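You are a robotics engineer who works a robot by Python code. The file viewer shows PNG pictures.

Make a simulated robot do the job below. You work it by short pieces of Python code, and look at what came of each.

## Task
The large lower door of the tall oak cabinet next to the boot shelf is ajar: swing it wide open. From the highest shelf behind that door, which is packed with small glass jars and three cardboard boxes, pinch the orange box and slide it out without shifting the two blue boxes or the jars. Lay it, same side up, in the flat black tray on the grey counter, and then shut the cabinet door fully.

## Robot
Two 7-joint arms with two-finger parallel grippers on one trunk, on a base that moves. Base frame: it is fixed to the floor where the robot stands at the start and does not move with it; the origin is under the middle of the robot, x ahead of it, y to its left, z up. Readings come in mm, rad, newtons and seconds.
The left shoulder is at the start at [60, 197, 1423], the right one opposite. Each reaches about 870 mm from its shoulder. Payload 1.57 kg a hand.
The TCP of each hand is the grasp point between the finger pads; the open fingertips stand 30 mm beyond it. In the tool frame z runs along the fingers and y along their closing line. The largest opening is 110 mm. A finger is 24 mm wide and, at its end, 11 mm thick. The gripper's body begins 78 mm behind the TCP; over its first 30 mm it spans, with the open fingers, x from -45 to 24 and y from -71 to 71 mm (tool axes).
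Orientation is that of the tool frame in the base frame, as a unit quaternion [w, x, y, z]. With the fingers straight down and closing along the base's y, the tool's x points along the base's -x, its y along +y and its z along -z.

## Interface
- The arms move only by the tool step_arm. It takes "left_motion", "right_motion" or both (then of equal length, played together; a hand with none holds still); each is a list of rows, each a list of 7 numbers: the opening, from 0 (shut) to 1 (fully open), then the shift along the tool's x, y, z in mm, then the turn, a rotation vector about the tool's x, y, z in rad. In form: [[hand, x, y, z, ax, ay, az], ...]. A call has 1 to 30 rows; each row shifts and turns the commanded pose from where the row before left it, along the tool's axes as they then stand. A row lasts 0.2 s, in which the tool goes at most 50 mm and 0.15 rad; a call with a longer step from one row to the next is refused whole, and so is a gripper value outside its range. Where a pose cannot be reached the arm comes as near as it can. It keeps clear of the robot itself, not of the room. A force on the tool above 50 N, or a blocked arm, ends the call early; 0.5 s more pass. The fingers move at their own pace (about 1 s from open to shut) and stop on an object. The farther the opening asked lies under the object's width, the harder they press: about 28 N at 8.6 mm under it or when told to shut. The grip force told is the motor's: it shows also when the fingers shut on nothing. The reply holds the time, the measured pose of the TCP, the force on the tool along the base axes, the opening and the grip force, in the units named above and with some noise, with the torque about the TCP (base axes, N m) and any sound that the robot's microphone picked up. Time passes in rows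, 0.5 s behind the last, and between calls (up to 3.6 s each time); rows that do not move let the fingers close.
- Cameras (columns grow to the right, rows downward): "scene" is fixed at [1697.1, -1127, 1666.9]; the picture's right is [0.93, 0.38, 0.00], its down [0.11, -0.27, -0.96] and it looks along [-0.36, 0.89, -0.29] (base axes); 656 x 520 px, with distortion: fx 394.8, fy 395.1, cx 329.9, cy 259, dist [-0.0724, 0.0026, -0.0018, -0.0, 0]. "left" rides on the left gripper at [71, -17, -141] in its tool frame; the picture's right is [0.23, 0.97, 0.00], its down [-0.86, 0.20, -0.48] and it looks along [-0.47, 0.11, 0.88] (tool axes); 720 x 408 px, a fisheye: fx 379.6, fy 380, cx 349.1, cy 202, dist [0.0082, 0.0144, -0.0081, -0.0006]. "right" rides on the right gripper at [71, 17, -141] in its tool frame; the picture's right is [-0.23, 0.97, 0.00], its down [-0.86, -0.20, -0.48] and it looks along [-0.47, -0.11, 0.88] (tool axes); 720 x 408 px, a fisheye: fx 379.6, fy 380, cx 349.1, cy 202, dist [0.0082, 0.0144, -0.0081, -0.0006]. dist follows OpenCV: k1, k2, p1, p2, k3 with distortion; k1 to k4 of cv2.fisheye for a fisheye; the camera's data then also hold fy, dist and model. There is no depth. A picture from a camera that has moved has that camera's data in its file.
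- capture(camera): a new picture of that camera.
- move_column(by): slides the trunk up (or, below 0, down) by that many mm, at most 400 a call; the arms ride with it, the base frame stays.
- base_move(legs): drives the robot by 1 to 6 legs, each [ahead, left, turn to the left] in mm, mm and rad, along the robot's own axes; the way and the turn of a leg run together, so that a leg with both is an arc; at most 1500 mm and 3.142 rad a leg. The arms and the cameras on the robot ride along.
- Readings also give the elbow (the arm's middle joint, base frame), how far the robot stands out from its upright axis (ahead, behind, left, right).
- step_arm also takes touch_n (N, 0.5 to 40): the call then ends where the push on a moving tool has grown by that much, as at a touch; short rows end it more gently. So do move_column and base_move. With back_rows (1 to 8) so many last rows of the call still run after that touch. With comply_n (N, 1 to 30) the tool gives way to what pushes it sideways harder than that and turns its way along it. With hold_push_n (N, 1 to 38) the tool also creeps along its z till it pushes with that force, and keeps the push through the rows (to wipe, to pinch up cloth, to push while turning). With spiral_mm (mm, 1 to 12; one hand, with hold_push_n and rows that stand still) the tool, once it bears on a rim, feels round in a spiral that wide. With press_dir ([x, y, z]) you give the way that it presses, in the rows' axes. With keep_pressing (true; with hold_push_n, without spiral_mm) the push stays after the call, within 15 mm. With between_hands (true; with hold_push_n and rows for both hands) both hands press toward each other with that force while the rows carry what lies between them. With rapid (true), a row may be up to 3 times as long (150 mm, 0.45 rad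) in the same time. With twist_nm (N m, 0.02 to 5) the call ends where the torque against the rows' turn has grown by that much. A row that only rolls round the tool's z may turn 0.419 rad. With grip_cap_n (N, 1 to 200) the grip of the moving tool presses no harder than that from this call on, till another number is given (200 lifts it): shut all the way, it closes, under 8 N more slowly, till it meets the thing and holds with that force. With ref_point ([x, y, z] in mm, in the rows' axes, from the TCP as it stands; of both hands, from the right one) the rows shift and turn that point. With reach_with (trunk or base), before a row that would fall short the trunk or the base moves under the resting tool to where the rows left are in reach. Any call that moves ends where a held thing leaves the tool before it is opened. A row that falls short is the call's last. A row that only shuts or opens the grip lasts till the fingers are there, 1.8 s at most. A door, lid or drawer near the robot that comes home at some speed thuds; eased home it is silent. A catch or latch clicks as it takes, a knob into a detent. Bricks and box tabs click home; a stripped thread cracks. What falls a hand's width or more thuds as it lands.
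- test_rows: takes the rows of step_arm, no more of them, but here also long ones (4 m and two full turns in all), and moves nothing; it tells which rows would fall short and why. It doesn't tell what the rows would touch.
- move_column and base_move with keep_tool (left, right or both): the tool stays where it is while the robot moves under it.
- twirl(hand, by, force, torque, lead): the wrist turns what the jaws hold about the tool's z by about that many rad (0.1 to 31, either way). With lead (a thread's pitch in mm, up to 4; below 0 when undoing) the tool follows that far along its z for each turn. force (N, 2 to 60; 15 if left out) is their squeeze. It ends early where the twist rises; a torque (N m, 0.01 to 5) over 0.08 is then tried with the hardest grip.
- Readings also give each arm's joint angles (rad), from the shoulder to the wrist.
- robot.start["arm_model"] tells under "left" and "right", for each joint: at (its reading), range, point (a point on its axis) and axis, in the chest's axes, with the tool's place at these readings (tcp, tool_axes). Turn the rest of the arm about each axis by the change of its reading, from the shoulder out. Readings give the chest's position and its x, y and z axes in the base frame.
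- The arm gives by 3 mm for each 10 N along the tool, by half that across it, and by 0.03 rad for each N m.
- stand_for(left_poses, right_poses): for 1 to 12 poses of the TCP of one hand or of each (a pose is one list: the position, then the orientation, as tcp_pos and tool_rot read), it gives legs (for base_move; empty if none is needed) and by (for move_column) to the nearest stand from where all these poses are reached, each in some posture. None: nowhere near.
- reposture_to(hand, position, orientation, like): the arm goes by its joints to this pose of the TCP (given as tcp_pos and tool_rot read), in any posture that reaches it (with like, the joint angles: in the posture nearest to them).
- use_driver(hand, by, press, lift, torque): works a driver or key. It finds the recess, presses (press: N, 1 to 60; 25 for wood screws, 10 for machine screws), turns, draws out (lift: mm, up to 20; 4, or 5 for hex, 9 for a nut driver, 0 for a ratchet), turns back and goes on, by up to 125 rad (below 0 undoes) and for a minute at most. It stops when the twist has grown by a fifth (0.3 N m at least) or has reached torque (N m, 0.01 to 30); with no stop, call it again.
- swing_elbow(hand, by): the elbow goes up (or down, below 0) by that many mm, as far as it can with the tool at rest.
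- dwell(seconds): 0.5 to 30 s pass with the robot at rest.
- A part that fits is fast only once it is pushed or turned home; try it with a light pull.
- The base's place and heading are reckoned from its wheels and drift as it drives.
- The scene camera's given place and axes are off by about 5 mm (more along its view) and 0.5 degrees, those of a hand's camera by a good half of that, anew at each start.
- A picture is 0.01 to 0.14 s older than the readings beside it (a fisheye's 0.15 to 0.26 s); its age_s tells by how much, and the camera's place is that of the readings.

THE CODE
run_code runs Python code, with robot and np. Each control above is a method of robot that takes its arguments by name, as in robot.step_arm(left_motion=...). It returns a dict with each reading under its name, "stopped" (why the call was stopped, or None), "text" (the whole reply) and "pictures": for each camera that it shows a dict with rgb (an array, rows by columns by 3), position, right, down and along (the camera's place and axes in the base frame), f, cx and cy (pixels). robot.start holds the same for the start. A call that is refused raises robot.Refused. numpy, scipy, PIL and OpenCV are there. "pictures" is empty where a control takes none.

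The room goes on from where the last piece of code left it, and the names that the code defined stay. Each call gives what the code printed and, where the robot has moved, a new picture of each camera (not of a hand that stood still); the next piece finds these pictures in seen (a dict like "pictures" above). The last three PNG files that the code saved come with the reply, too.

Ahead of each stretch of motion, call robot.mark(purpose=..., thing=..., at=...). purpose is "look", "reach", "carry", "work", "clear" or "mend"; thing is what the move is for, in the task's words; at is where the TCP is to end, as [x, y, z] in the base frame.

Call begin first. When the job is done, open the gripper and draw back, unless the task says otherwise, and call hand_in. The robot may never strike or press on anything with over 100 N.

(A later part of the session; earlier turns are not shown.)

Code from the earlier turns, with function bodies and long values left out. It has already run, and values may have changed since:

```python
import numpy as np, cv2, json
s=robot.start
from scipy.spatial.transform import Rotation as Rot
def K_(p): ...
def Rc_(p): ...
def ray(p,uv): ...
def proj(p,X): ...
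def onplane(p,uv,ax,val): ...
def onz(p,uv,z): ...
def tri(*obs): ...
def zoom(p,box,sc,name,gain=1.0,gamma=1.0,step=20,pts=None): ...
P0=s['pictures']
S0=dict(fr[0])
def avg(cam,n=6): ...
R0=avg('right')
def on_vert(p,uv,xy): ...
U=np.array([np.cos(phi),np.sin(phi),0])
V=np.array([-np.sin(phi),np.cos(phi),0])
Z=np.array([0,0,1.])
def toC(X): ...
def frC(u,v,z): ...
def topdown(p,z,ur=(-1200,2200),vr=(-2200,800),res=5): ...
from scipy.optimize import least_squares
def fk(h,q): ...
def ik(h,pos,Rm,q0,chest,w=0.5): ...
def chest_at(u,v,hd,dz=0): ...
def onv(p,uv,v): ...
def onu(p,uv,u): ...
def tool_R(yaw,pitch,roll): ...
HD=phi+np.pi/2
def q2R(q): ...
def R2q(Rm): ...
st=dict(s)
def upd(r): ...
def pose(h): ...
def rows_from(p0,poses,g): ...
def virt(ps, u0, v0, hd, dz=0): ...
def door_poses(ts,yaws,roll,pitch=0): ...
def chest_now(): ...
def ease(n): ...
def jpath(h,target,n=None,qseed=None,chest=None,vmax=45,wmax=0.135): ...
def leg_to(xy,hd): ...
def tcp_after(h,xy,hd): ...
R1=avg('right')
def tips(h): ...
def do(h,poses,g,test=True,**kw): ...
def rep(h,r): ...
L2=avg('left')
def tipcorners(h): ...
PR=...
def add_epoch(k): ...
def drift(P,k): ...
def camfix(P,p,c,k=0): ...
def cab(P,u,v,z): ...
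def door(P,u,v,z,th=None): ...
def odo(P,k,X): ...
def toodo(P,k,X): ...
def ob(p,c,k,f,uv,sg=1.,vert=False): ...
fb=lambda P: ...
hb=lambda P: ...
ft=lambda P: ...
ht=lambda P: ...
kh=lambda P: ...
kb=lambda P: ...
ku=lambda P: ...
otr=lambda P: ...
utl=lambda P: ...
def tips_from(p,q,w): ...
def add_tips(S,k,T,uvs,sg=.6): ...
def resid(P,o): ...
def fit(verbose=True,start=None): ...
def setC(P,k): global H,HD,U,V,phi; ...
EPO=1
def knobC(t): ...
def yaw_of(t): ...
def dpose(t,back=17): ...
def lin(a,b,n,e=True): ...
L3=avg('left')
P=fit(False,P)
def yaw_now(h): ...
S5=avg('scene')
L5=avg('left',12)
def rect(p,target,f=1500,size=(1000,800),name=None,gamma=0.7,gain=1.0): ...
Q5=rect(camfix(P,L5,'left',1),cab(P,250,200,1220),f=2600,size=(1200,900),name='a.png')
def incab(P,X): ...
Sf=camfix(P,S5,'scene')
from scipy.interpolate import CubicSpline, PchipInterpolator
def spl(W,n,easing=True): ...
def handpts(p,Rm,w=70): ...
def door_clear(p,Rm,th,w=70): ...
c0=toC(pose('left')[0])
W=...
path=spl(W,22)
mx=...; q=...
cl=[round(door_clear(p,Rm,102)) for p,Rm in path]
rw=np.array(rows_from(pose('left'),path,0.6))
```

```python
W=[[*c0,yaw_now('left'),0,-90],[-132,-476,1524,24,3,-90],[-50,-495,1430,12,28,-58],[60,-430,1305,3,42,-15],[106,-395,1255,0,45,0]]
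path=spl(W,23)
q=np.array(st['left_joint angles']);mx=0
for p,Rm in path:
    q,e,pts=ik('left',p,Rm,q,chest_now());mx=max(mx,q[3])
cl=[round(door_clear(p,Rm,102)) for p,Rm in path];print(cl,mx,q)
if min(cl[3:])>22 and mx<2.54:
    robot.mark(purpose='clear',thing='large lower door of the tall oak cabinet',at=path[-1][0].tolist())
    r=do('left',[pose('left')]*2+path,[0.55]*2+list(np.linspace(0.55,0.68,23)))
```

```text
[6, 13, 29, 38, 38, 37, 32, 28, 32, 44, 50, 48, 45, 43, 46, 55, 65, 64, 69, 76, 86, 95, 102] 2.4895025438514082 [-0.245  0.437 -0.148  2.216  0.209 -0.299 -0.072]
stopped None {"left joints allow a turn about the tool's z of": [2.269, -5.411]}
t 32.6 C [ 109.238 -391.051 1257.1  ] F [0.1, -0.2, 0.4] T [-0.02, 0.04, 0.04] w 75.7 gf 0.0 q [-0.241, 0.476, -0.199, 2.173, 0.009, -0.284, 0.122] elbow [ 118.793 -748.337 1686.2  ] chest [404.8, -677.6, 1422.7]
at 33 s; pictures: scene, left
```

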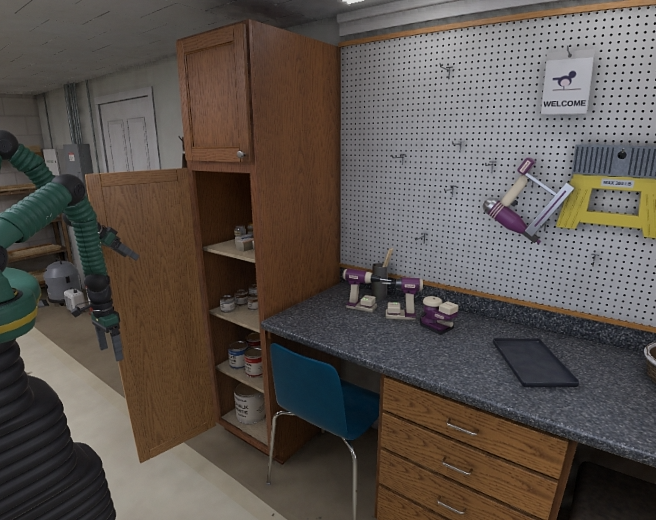

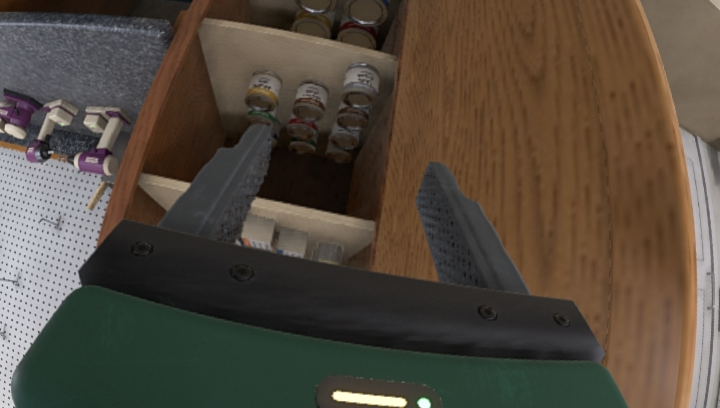

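```python
L6=avg('left');S6=avg('scene');T6=tips('left')
def baseC(): return toC([*st['robot x, y, heading'][:2],0])[:2],np.degrees(st['robot x, y, heading'][2]-HD)
print(baseC())
tg=frC(368,-610,0)
g=(frC(198,140,1201),tool_R(0,45,0))
print(robot.test_rows(left_motion=rows_from(pose('left'),virt([g,(g[0]+30*V,g[1])],368,-610,HD),0.68))['text'])
leg=leg_to(tg,st['robot x, y, heading'][2]);print(leg)
robot.mark(purpose='reach',thing='orange box',at=g[0].tolist())
r=upd(robot.base_move(legs=[leg]));rep('left',r);print(baseC())
```

```text
(array([ 274.704, -976.985]), np.float64(-1.3029728332319617))
every row is in reach
[369.0115642656936, -84.92726580132218, 0.0]
stopped None {}
t 35.5 C [ 196.569  -20.588 1254.9  ] F [0.1, -0.7, 1.0] T [-0.01, -0.01, 0.01] w 75.7 gf 0.0 q [-0.239, 0.478, -0.197, 2.173, 0.007, -0.286, 0.124] elbow [ 207.899 -378.345 1683.   ] chest [589.3, -340.8, 1423.1]
(array([ 369.453, -612.041]), np.float64(-0.5008319200488084))
at 35 s; pictures: scene, right, left
```

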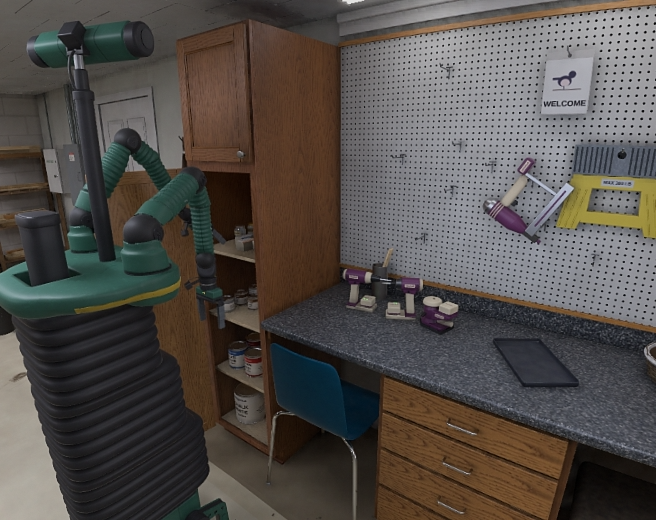

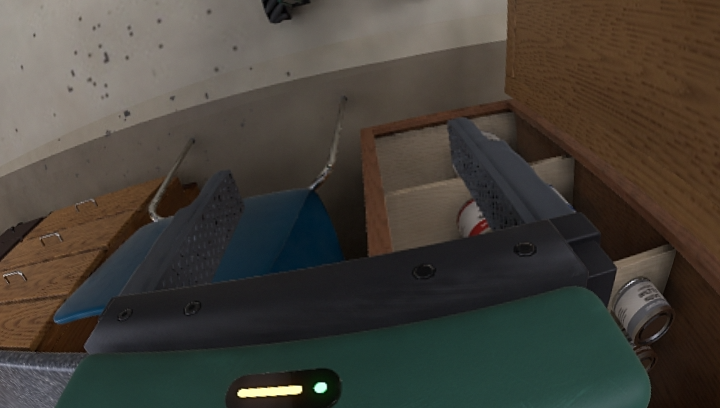

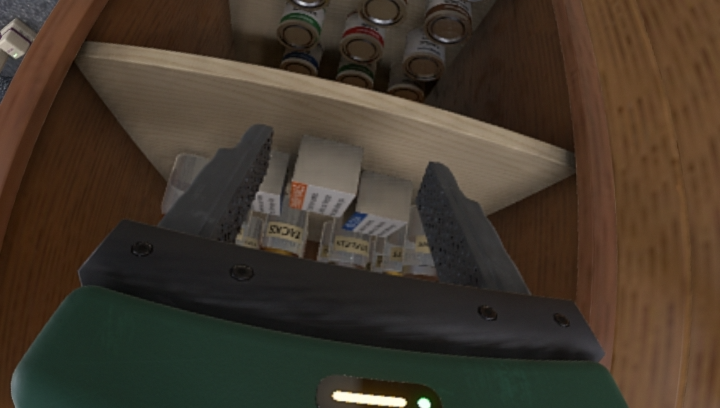

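```python
L7=avg('left',12);S7=avg('scene');R7=avg('right');add_epoch(2);T7=tips('right')
Q7=rect(L7,frC(198,150,1200),f=1700,size=(1300,900),name='a.png',gain=1.3)
zoom(L7,(230,110,450,260),7,'b.png',gamma=0.7,gain=1.3,step=10,pts=proj(L7,tipcorners('left')))
zoom(S7,(170,260,250,340),10,'c.png',gamma=0.6,step=10,pts=proj(S7,T7))
```

```text
at 35 s; pictures: a.png, b.png, c.png
```

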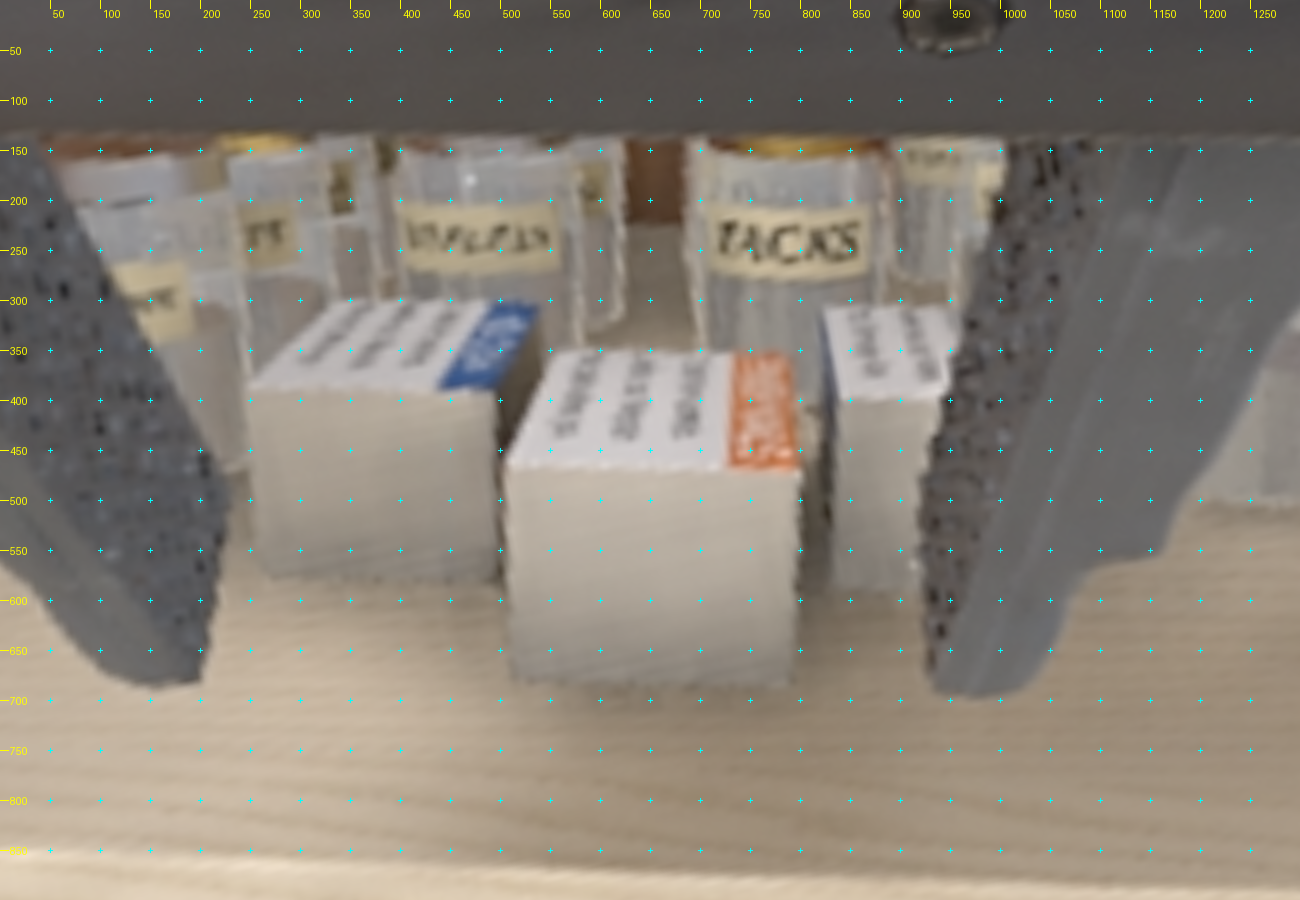

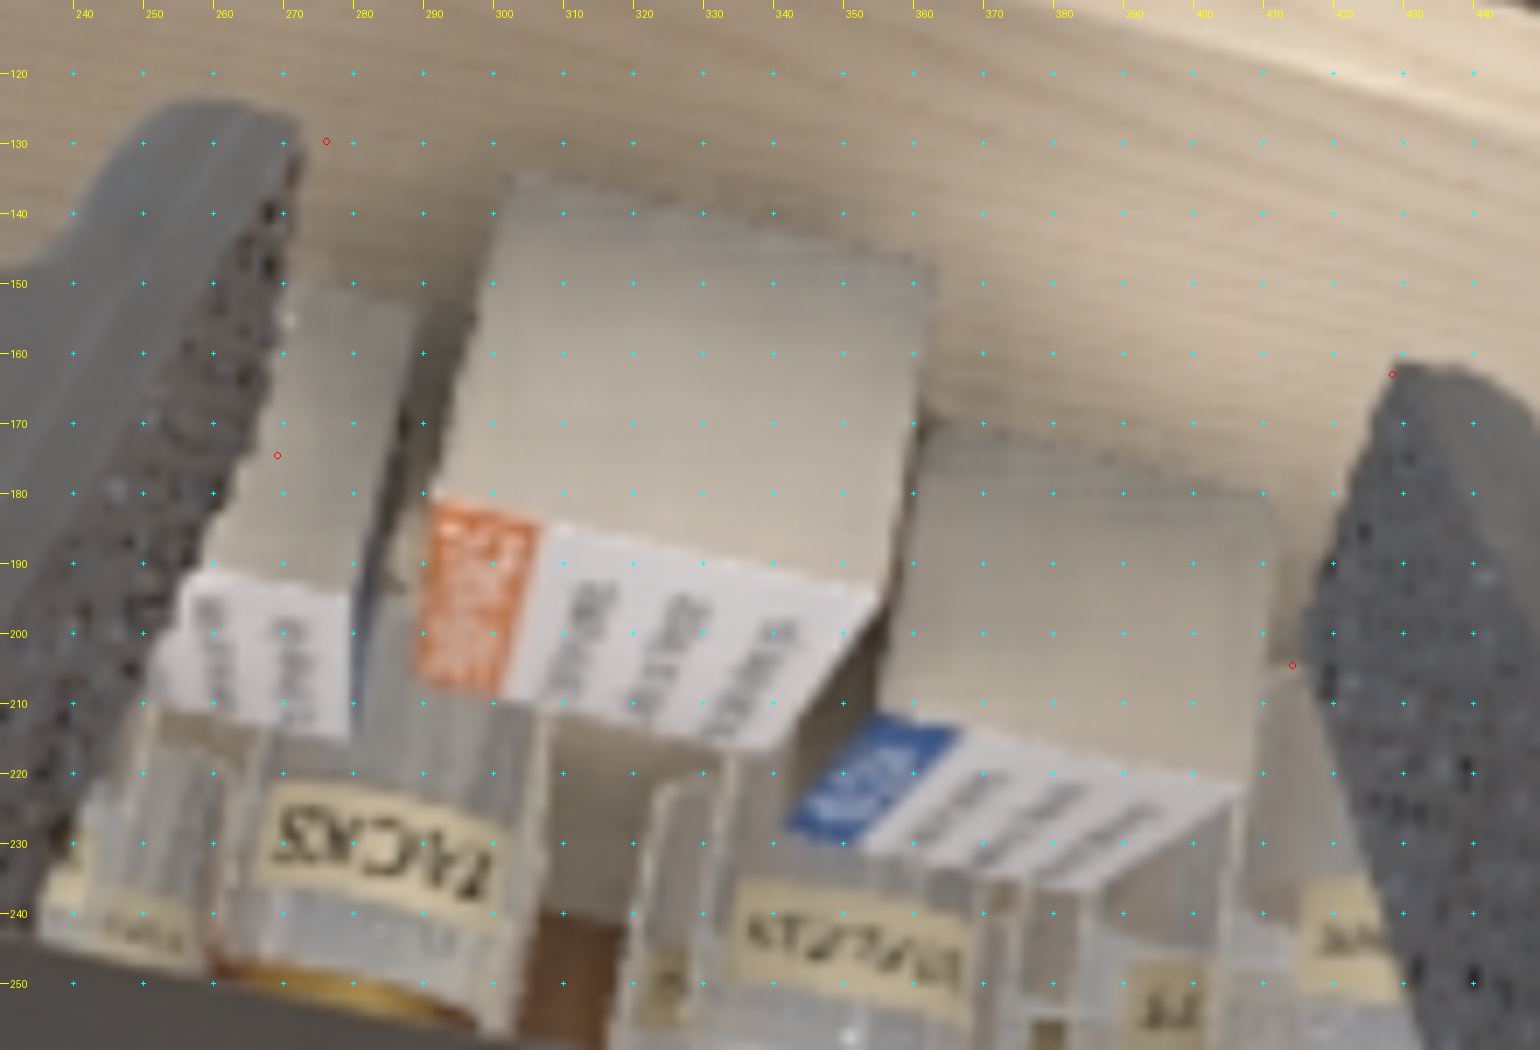

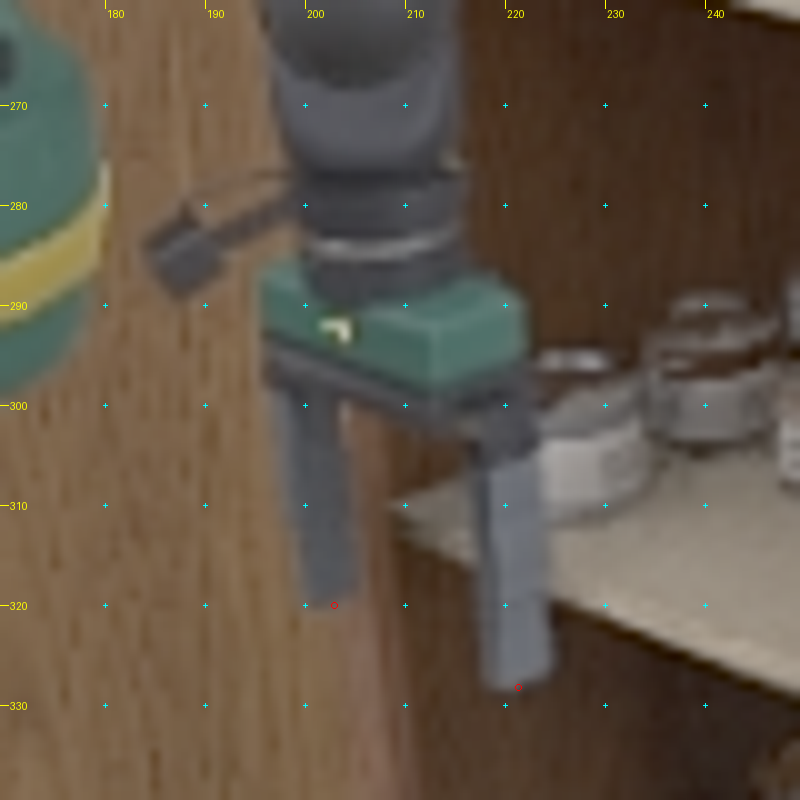

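```python
cs=[robot.capture(camera='left') for _ in range(12)]
print([k for k in cs[0]])
print(np.array([np.r_[c['pictures']['left']['position'],c['pictures']['left']['along']] for c in cs]))
p,Rm=pose('left');print(p+Rm@[71,-17,-141],L7['position'])
```

```text
['stopped', 'text', 'taken', 'pictures']
[[ 549.5    118.3   1303.2      0.118    0.949   -0.291]
 [ 549.5    118.3   1303.2      0.118    0.949   -0.291]
 [ 549.5    118.3   1303.2      0.118    0.949   -0.291]
 [ 549.5    118.3   1303.2      0.118    0.949   -0.291]
 [ 549.5    118.3   1303.2      0.118    0.949   -0.291]
 [ 549.5    118.3   1303.2      0.118    0.949   -0.291]
 [ 549.5    118.3   1303.2      0.118    0.949   -0.291]
 [ 549.5    118.3   1303.2      0.118    0.949   -0.291]
 [ 549.5    118.3   1303.2      0.118    0.949   -0.291]
 [ 549.5    118.3   1303.2      0.118    0.949   -0.291]
 [ 549.5    118.3   1303.2      0.118    0.949   -0.291]
 [ 549.5    118.3   1303.2      0.118    0.949   -0.291]]
[ 550.856  118.917 1304.327] [ 549.5  118.3 1303.2]
at 35 s; pictures: none, as the robot has not moved
```

```python
print(L6['position'][2],L7['position'][2],L3['position'][2],L2['position'][2],R0['position'][2],R1['position'][2],R7['position'][2])
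PR.update(bu=(198,10),bv=(126,10),ba=(0,4),bw=(52,4),bh=(42,4),bl=(88,10),sz=(1167,10),lu=(135,15),lv=(178,15),la=(0,3),ru=(262,15),rv=(178,15),ra=(0,3),sv=(52,15))
def box(P,b,sx,sy,sz):
    a=np.radians(P[b+'a']);du,dv=sx*P['bw']/2,sy*P['bl']
    return cab(P,P[b+'u']+du*np.cos(a)-dv*np.sin(a),P[b+'v']+du*np.sin(a)+dv*np.cos(a),P['sz']+sz*P['bh'])
def bx(b,sx,sy,sz): return lambda P:box(P,b,sx,sy,sz)
L5f=camfix(P,L5,'left',1)
def un(Q,src,uv): o,d=ray(Q,uv);return proj(src,o+500*d)[0]
for k,uv in [(('b',1,0,1),(627,563)),(('b',1,0,0),(628,682)),(('b',-1,0,1),(475,587)),(('b',-1,0,0),(477,712)),(('b',-1,1,1),(384,491)),(('b',1,1,1),(528,470)),(('l',1,0,1),(386,533)),(('l',1,1,1),(303,453)),(('r',-1,0,1),(592,500)),(('r',1,0,1),(730,476)),(('r',-1,1,1),(502,427)),(('r',1,1,1),(632,403))]:
    ob(L5,'left',1,bx(*k),un(Q5,L5f,uv),.7)
for k,uv in [(('b',1,0,1),(243,242.3)),(('b',1,0,0),(243.8,250.6)),(('l',1,0,1),(241,238.5)),(('l',-1,0,1),(234.3,236.7)),(('r',-1,0,1),(251.7,240.7))]: ob(S5,'scene',0,bx(*k),uv,.5)
for k,uv in [(('b',1,0,1),(291.3,180.7)),(('b',1,0,0),(302.3,134.3)),(('b',-1,0,1),(355.8,194.3)),(('b',-1,0,0),(363,147.3)),(('b',-1,1,1),(340,216.8)),(('b',1,1,1),(289,207.3)),
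  (('l',1,0,1),(355,211.2)),(('l',1,1,1),(341,228.6)),(('l',-1,0,1),(407,221.5)),(('l',-1,1,1),(385,237)),(('l',1,0,0),(361.5,169.7)),(('l',-1,0,0),(412,180.5)),(('r',-1,0,1),(280,194.3)),(('r',-1,1,1),(279.5,215)),(('r',-1,0,0),(289.5,153))]:
    ob(L7,'left',2,bx(*k),uv,.6)
add_tips(S7,2,T7,[(202.3,320),(221.2,327.7)],.8)
P=fit(True,P);EPO=2;setC(P,2)
print(toC(pose('left')[0]),yaw_now('left'))
```

```text
1305.0 1303.2 1544.5 1538.4 1143.7 1140.4 1141.2
hx 359.1±3.4, hy 345.3±3.8, phi -13.4±0.5, th0 25.0±0.4, Wd 431.3±2.8, zb 114.7±6.0, zt 1559.6±1.7, kr 25.8±1.6, kz 1527.6±1.1, ko 23.9±1.7, zub 1592.4±3.2, zut 2102.8±3.2, kuz 1624.5±1.6, au -0.8±3.6, av 0.6±4.0, ou 22.2±2.1, oz 1548.3±1.6, dt 19.8±1.8, scenet0 -2.1±4.6, scener0 0.1±0.1, scenet1 -2.4±4.0, scener1 -0.2±0.2, scenet2 4.3±4.8, scener2 0.0±0.1, leftt0 -0.1±1.3, leftr0 -0.1±0.1, leftt1 1.6±1.3, leftr1 -0.0±0.1, leftt2 0.6±2.3, leftr2 0.3±0.1, rightt0 0.3±1.9, rightr0 -0.2±0.2, rightt1 0.4±1.9, rightr1 0.2±0.2, rightt2 -0.5±3.1, rightr2 0.0±0.3, e1x 1.7±4.7, e1y 4.5±3.1, e1a 1.2±0.3, e2x -12.2±5.6, e2y 8.7±3.8, e2a 1.1±0.4, bu 199.4±3.1, bv 122.4±2.5, ba -0.1±0.6, bw 53.5±0.6, bh 43.3±0.5, bl 84.1±1.5, sz 1163.3±1.5, lu 136.6±3.1, lv 173.1±3.0, la 0.1±0.7, ru 262.7±3.2, rv 169.3±2.7, ra -0.5±0.7, sv 52.0±15.0
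[(-0.1, 0.8), (-1.6, -3.6), (-1.6, 0.3), (-0.2, -0.2), (-0.4, 0.1), (1.0, -0.0), (0.1, 0.3), (0.1, -0.5), (-0.3, 0.9), (-0.0, -0.1), (0.0, 0.1), (-0.6, 0.2), (-1.6, 2.4), (0.5, -0.6), (-0.2, 0.2), (0.2, -0.3), (-7.1, -5.5), (0.5, -1.2), (0.2, 0.3), (-0.1, 1.1), (-0.3, 2.7), (-0.6, 0.1), (-1.7, -0.5), (0.4, -0.2), (-1.8, 0.0), (-1.6, 0.0), (0.5, 0.0), (0.8, 0.0), (-0.4, 0.1), (-0.1, -0.0), (0.1, 0.0), (0.2, -0.1), (0.1, -0.2), (0.4, -0.6), (0.0, -0.8), (-0.5, -0.3), (-0.4, 0.0), (0.1, 0.1), (-0.2, -0.1), (0.6, 0.7), (0.1, 0.6), (0.6, -0.4), (-0.0, -0.4), (0.7, -0.0), (0.7, -0.3), (-0.5, 0.3), (0.0, 0.3), (-0.1, -0.1), (-0.4, 0.2), (0.9, -0.2), (0.5, 0.2), (-0.2, -0.2), (0.4, 0.2), (0.0, -0.2), (-0.5, -0.1), (-0.1, 0.0), (-0.3, 0.2), (0.1, -0.6), (-0.3, -0.1), (0.2, -0.2), (0.5, 0.3), (0.0, -0.1), (-0.1, -0.1), (0.2, 0.4), (-0.1, 0.5), (-0.2, 0.3), (0.0, -0.1), (0.2, -0.4), (-0.0, -0.2)]
[ 196.817  -23.316 1254.9  ] -1.0740340061455105
at 35 s; pictures: none, as the robot has not moved
```

```python
Rg=tool_R(0,45,0)
G=frC(199.4,131,1199.5)
robot.mark(purpose='reach',thing='orange box',at=G.tolist())
r=do('left',lin(pose('left'),(frC(199.4,82,1212),Rg),6),0.68)
L8=avg('left',10)
def boxpts(P): return [box(P,b,sx,sy,sz) for b in 'blr' for sx,sy,sz in [(1,0,0),(-1,0,0),(1,0,1),(-1,0,1),(1,1,1),(-1,1,1)]]
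zoom(L8,(220,100,480,290),6,'b.png',gamma=0.7,gain=1.2,step=10,pts=proj(camfix(P,L8,'left',2),boxpts(P)))
p,Rm=pose('left');print(p+Rm@[71,-17,-141],L8['position'],yaw_now('left'))
```

```text
stopped None {"left joints allow a turn about the tool's z of": [2.269, -5.411]}
t 37.1 C [ 196.973   80.859 1212.8  ] F [-0.4, 0.1, 0.3] T [0.0, 0.0, 0.0] w 75.7 gf 0.2 q [-0.122, 0.796, -0.103, 1.716, -0.052, -0.148, 0.148] elbow [ 200.841 -303.371 1616.   ] chest [589.1, -341.4, 1422.8]
[ 574.222  220.405 1263.13 ] [ 575.1  219.9 1262.8] 0.0891774953699995
at 37 s; pictures: scene, left, b.png
```

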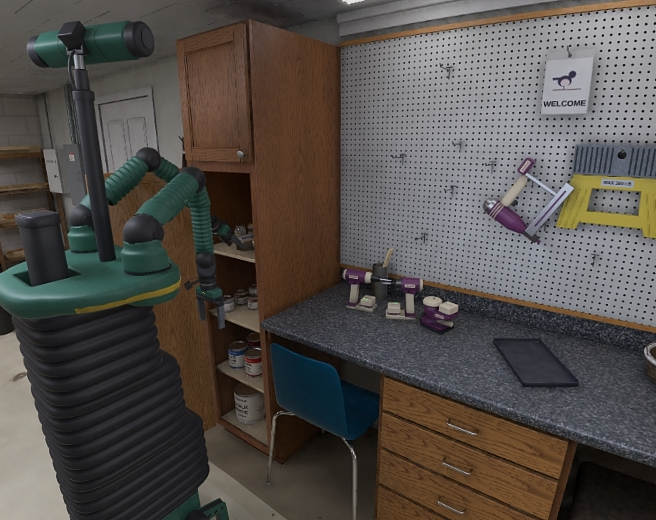

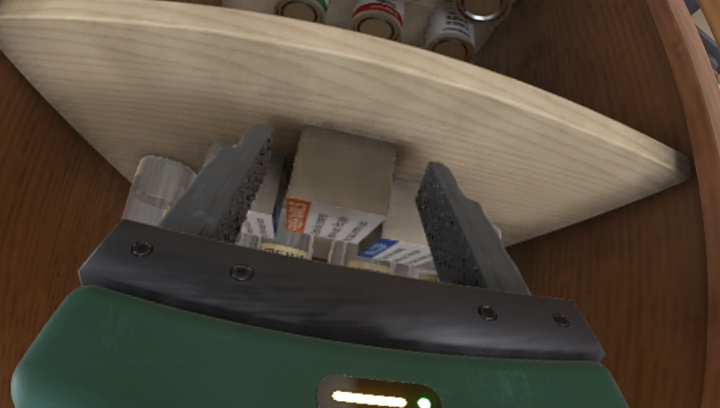

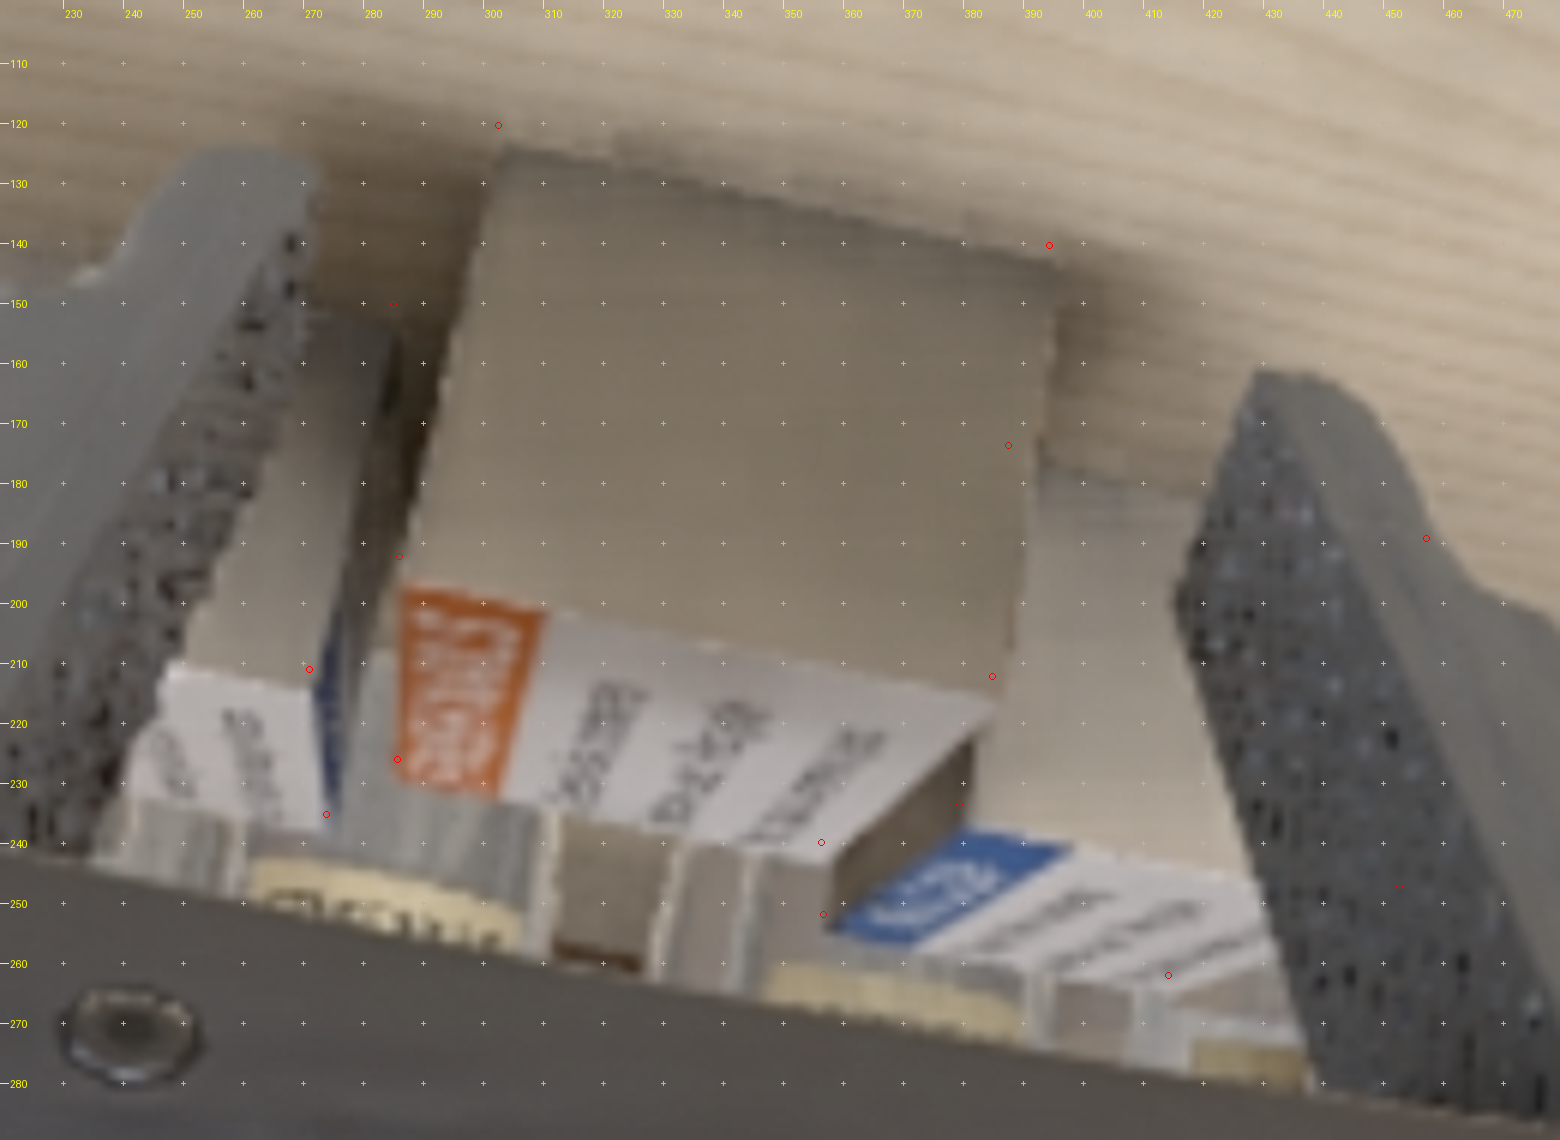

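```python
def toolcam(h):
    # camera in the tool frame (axes averaged from the start reading), with fitted mount error
    p0=P0[h];R_=q2R(s[h+'_tool_rot']);Rc=R_.T@Rc_(p0)
    q=dict(p0);q.update(position=np.array([71,-17 if h=='left' else 17,-141.]),right=Rc[:,0],down=Rc[:,1],along=Rc[:,2]);return camfix(P,q,h,0)
TC=toolcam('left');print(Rc_(TC).T,TC['position'])
for uv in [(272.5,126.5),(266,171),(428.7,160.5),(414.8,199)]: print('tip',onz(TC,uv,30))
o8=[(('b',1,0,1),(286.3,196.8)),(('b',1,0,0),(303,123.3)),(('b',-1,0,1),(386.3,216.7)),(('b',-1,0,0),(396.3,143.5)),(('b',-1,1,1),(357.3,243.3)),(('b',1,1,1),(285.3,229.3)),(('l',1,0,1),(380.3,237.3)),(('l',1,1,1),(357,255)),(('l',-1,1,1),(414,265)),(('r',-1,0,1),(271,214.5)),(('r',-1,1,1),(274,238))]
def pnp(obs,x0R,x0p):
    Xs=np.array([incab(P,box(P,*k)) for k,_ in obs]);uv=np.array([u for _,u in obs])
    def F(x):
        R_=Rot.from_rotvec(x[3:]).as_matrix()@x0R; return np.r_[(proj(TC,(Xs-x0p-x[:3])@R_)-uv).ravel()/0.6,x[3:]/0.004]
    r=least_squares(F,np.zeros(6));return x0p+r.x[:3],np.degrees(r.x[3:]),r.fun
M=np.array([U,V,Z])
print(pnp(o8,M@Rg,toC(pose('left')[0])))
```

```text
[[ 0.223  0.975 -0.002]
 [-0.856  0.194 -0.48 ]
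 [-0.467  0.109  0.877]] [  69.328  -16.68  -141.229]
tip [  9.891 -40.033  30.   ]
tip [-13.825 -39.973  30.   ]
tip [ 9.62  37.644 30.   ]
tip [-12.584  37.242  30.   ]
(array([ 198.589,   82.599, 1209.515]), array([-0.196, -0.108,  0.21 ]), array([-0.081, -0.199, -0.032,  0.058,  0.239,  0.252, -0.67 ,  0.449, -0.498, -0.264,  0.554, -0.1  ,  0.07 ,  0.126,  0.159, -0.491,  1.413, -0.229, -0.206,
        0.232, -0.579, -0.157, -0.855, -0.47 ,  0.917]))
at 37 s; pictures: none, as the robot has not moved
```

```python
def rel(h,deltas,g,Rcmd,**kw):
    # deltas: cumulative shifts in cabinet axes, orientation kept
    D=np.diff(np.vstack([[0,0,0],deltas]),axis=0)@np.array([U,V,Z]); g=np.broadcast_to(g,(len(D),))
    rows=[[float(gi),*map(float,Rcmd.T@d),0,0,0] for d,gi in zip(D,g)]
    r=upd(robot.step_arm(**{h+'_motion':rows},**kw));rep(h,r);return r
r=rel('left',np.outer(ease(6),[-0.4,47,-11]),0.68,Rg)
L9=avg('left',10);S9=avg('scene')
zoom(L9,(200,100,500,300),5,'b.png',gamma=0.7,gain=1.2,step=10,pts=proj(camfix(P,L9,'left',2),boxpts(P)))
zoom(S9,(195,205,275,275),12,'c.png',gamma=0.6,step=10)
```

```text
stopped None {"left joints allow a turn about the tool's z of": [3.491, -5.411]}
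t 38.8 C [ 199.646  127.523 1202.   ] F [-0.3, -0.9, -0.6] T [0.0, 0.01, -0.04] w 75.7 gf 0.1 q [-0.096, 0.927, -0.08, 1.477, -0.058, -0.042, 0.147] elbow [ 201.912 -281.606 1582.5  ] chest [589.1, -341.2, 1422.8]
at 39 s; pictures: scene, left, b.png, c.png
```

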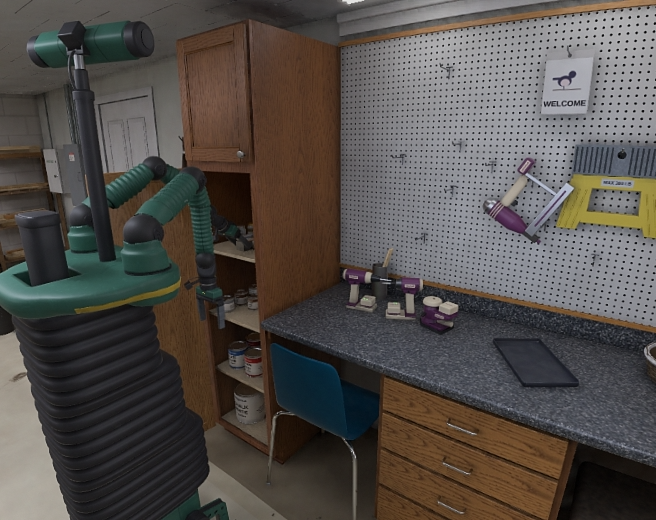

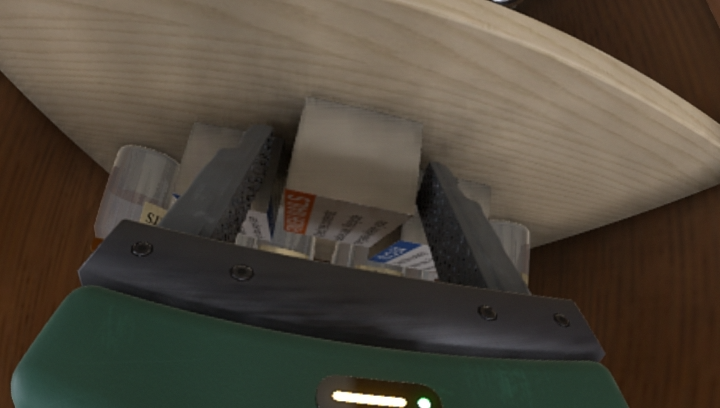

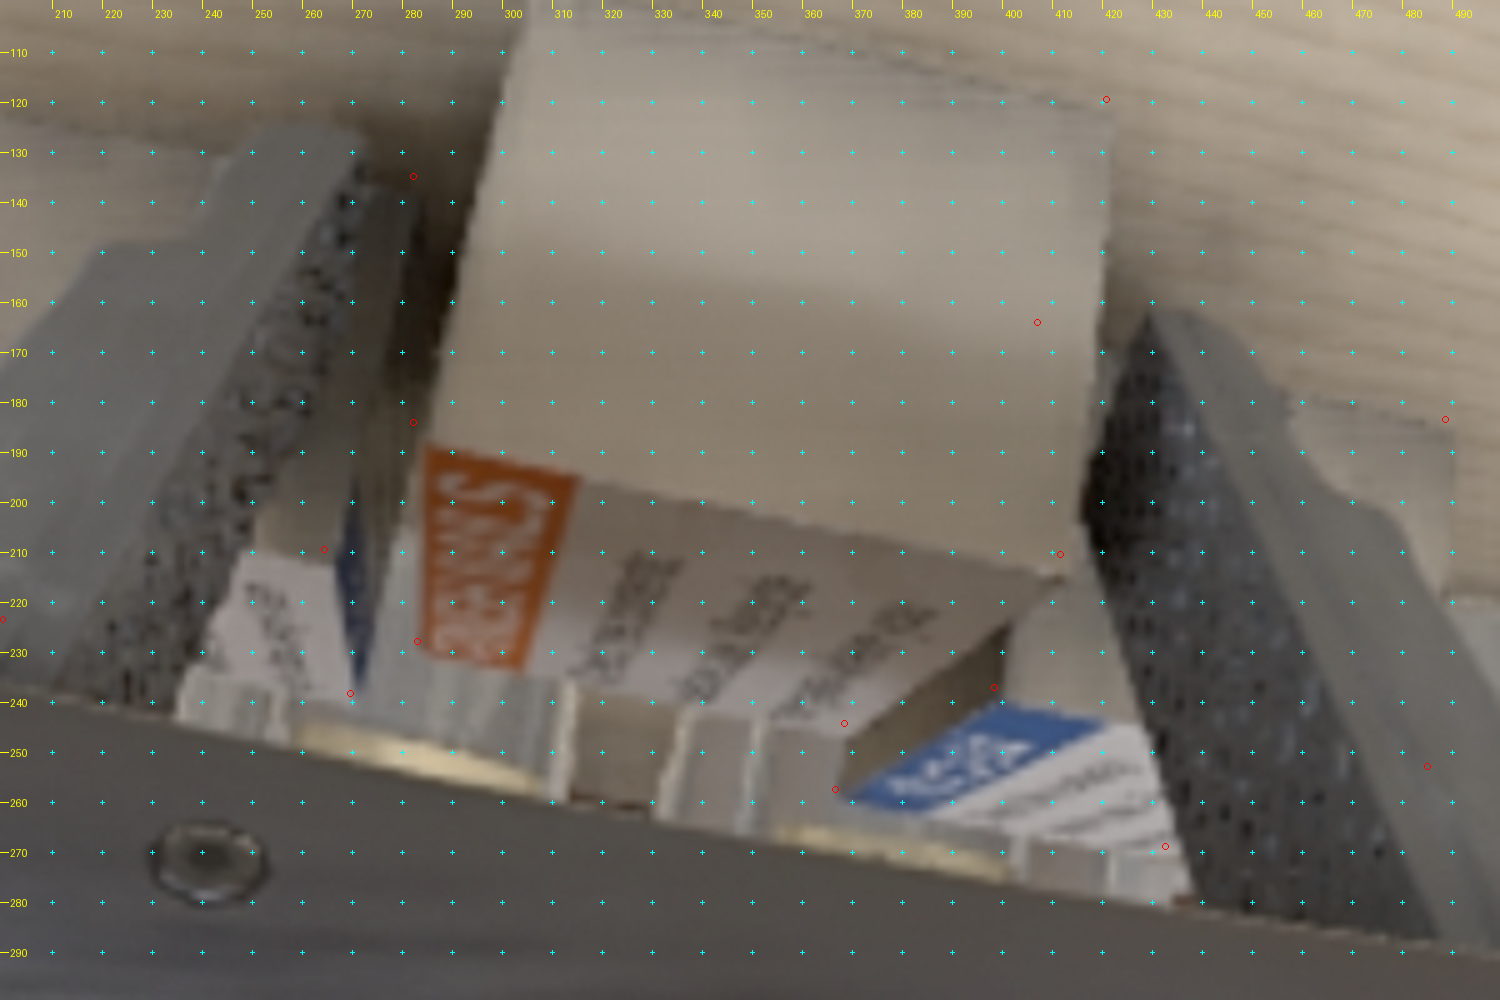

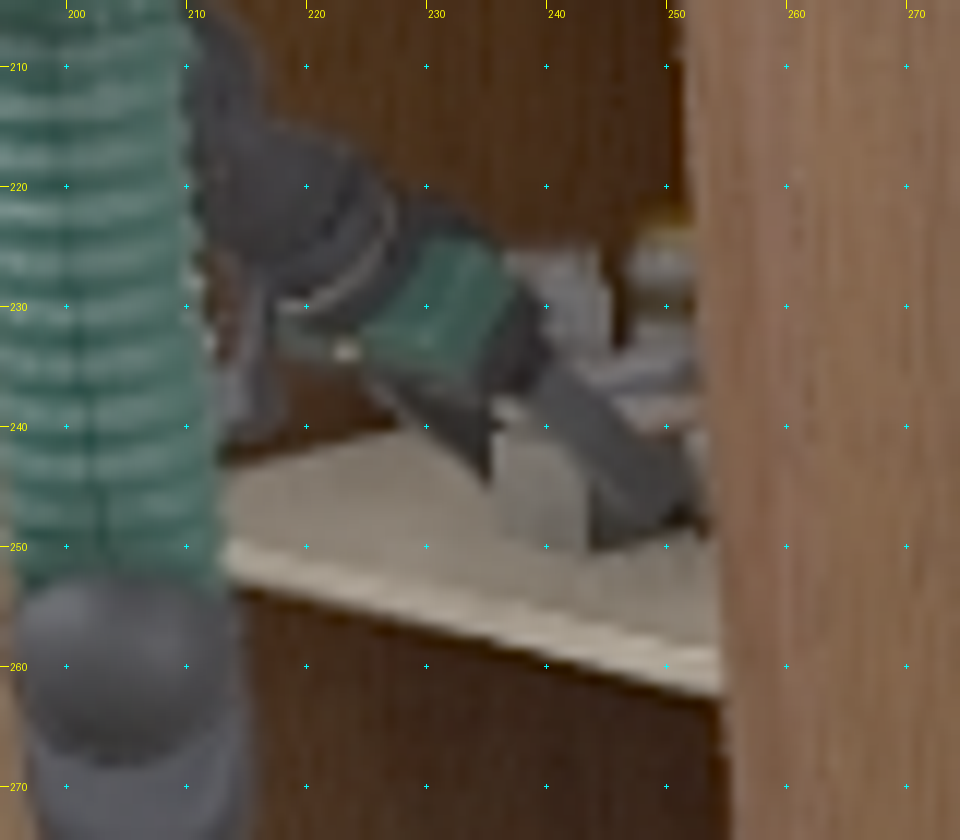

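```python
o9=[(('b',1,0,1),(284.2,188)),(('b',-1,0,1),(413,215)),(('b',-1,0,0),(422,123)),(('b',-1,1,1),(369,247)),(('b',1,1,1),(283.7,230)),(('l',1,0,1),(399.3,239.5)),(('l',1,1,1),(367,259.5)),(('r',-1,0,1),(266,212.3))]
pg=pnp(o9,M@Rg,toC(pose('left')[0]));print(pg[:2])
robot.mark(purpose='work',thing='orange box',at=frC(199.4,50,1204).tolist())
r=rel('left',np.zeros((3,3)),0.0,Rg,grip_cap_n=24)
grasp_pose=pose('left')
if 48<r['left_gripper_width']<57:
    e=ease(10)
    r=rel('left',np.c_[0*e,-75*e,np.minimum(3,20*e)],0.0,Rg)
```

```text
(array([ 199.458,  127.001, 1199.901]), array([-0.152, -0.097,  0.181]))
stopped None {'left_mean force': [-0.36, 0.06, 0.26], 'right_mean force': [0.06, -0.01, -0.02], "left joints allow a turn about the tool's z of": [3.491, -5.411]}
t 40.4 C [ 199.068  126.96  1201.6  ] F [-0.9, 0.9, 0.8] T [0.08, 0.02, 0.05] w 54.9 gf 21.8 q [-0.101, 0.927, -0.086, 1.48, -0.056, -0.049, 0.148] elbow [ 200.145 -284.75  1581.9  ] chest [589.0, -341.0, 1422.8]
stopped None {"left joints allow a turn about the tool's z of": [1.92, -5.411]}
t 42.7 C [ 198.344   51.668 1204.4  ] F [-0.5, -0.4, -3.2] T [-0.12, 0.01, -0.02] w 54.9 gf 21.9 q [-0.147, 0.756, -0.12, 1.843, -0.035, -0.236, 0.143] elbow [ 205.503 -312.184 1623.4  ] chest [589.1, -340.9, 1422.7]
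at 43 s; pictures: scene, left
```

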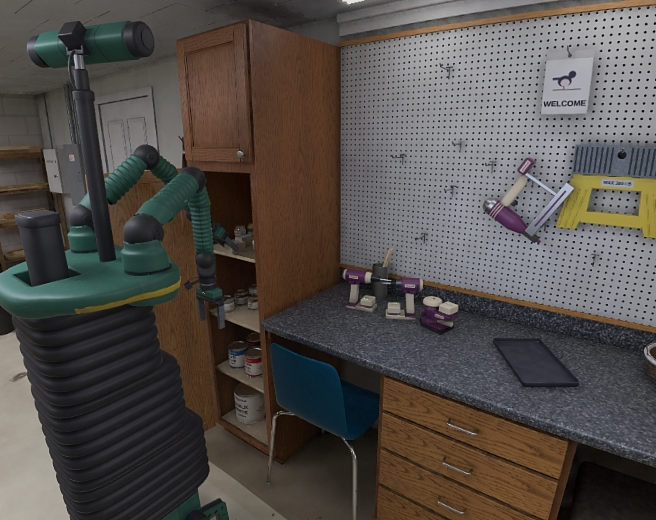

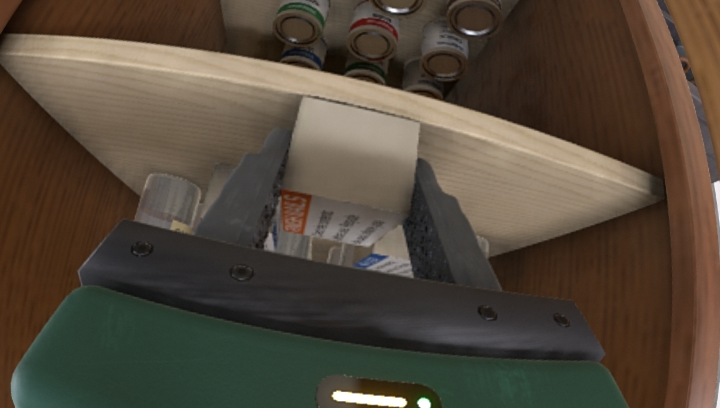

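```python
L10=avg('left',10)
Sf=camfix(P,S0,'scene')
zoom(S0,(250,260,400,390),8,'a.png',gamma=0.7,step=10)
zoom(L10,(200,80,500,300),5,'b.png',gamma=0.7,gain=1.2,step=10,pts=[u for k,u in o9 if k[0]=='b'])
zoom(L6,(0,0,220,220),5,'c.png',gamma=0.7,step=10)
```

```text
at 43 s; pictures: a.png, b.png, c.png
```

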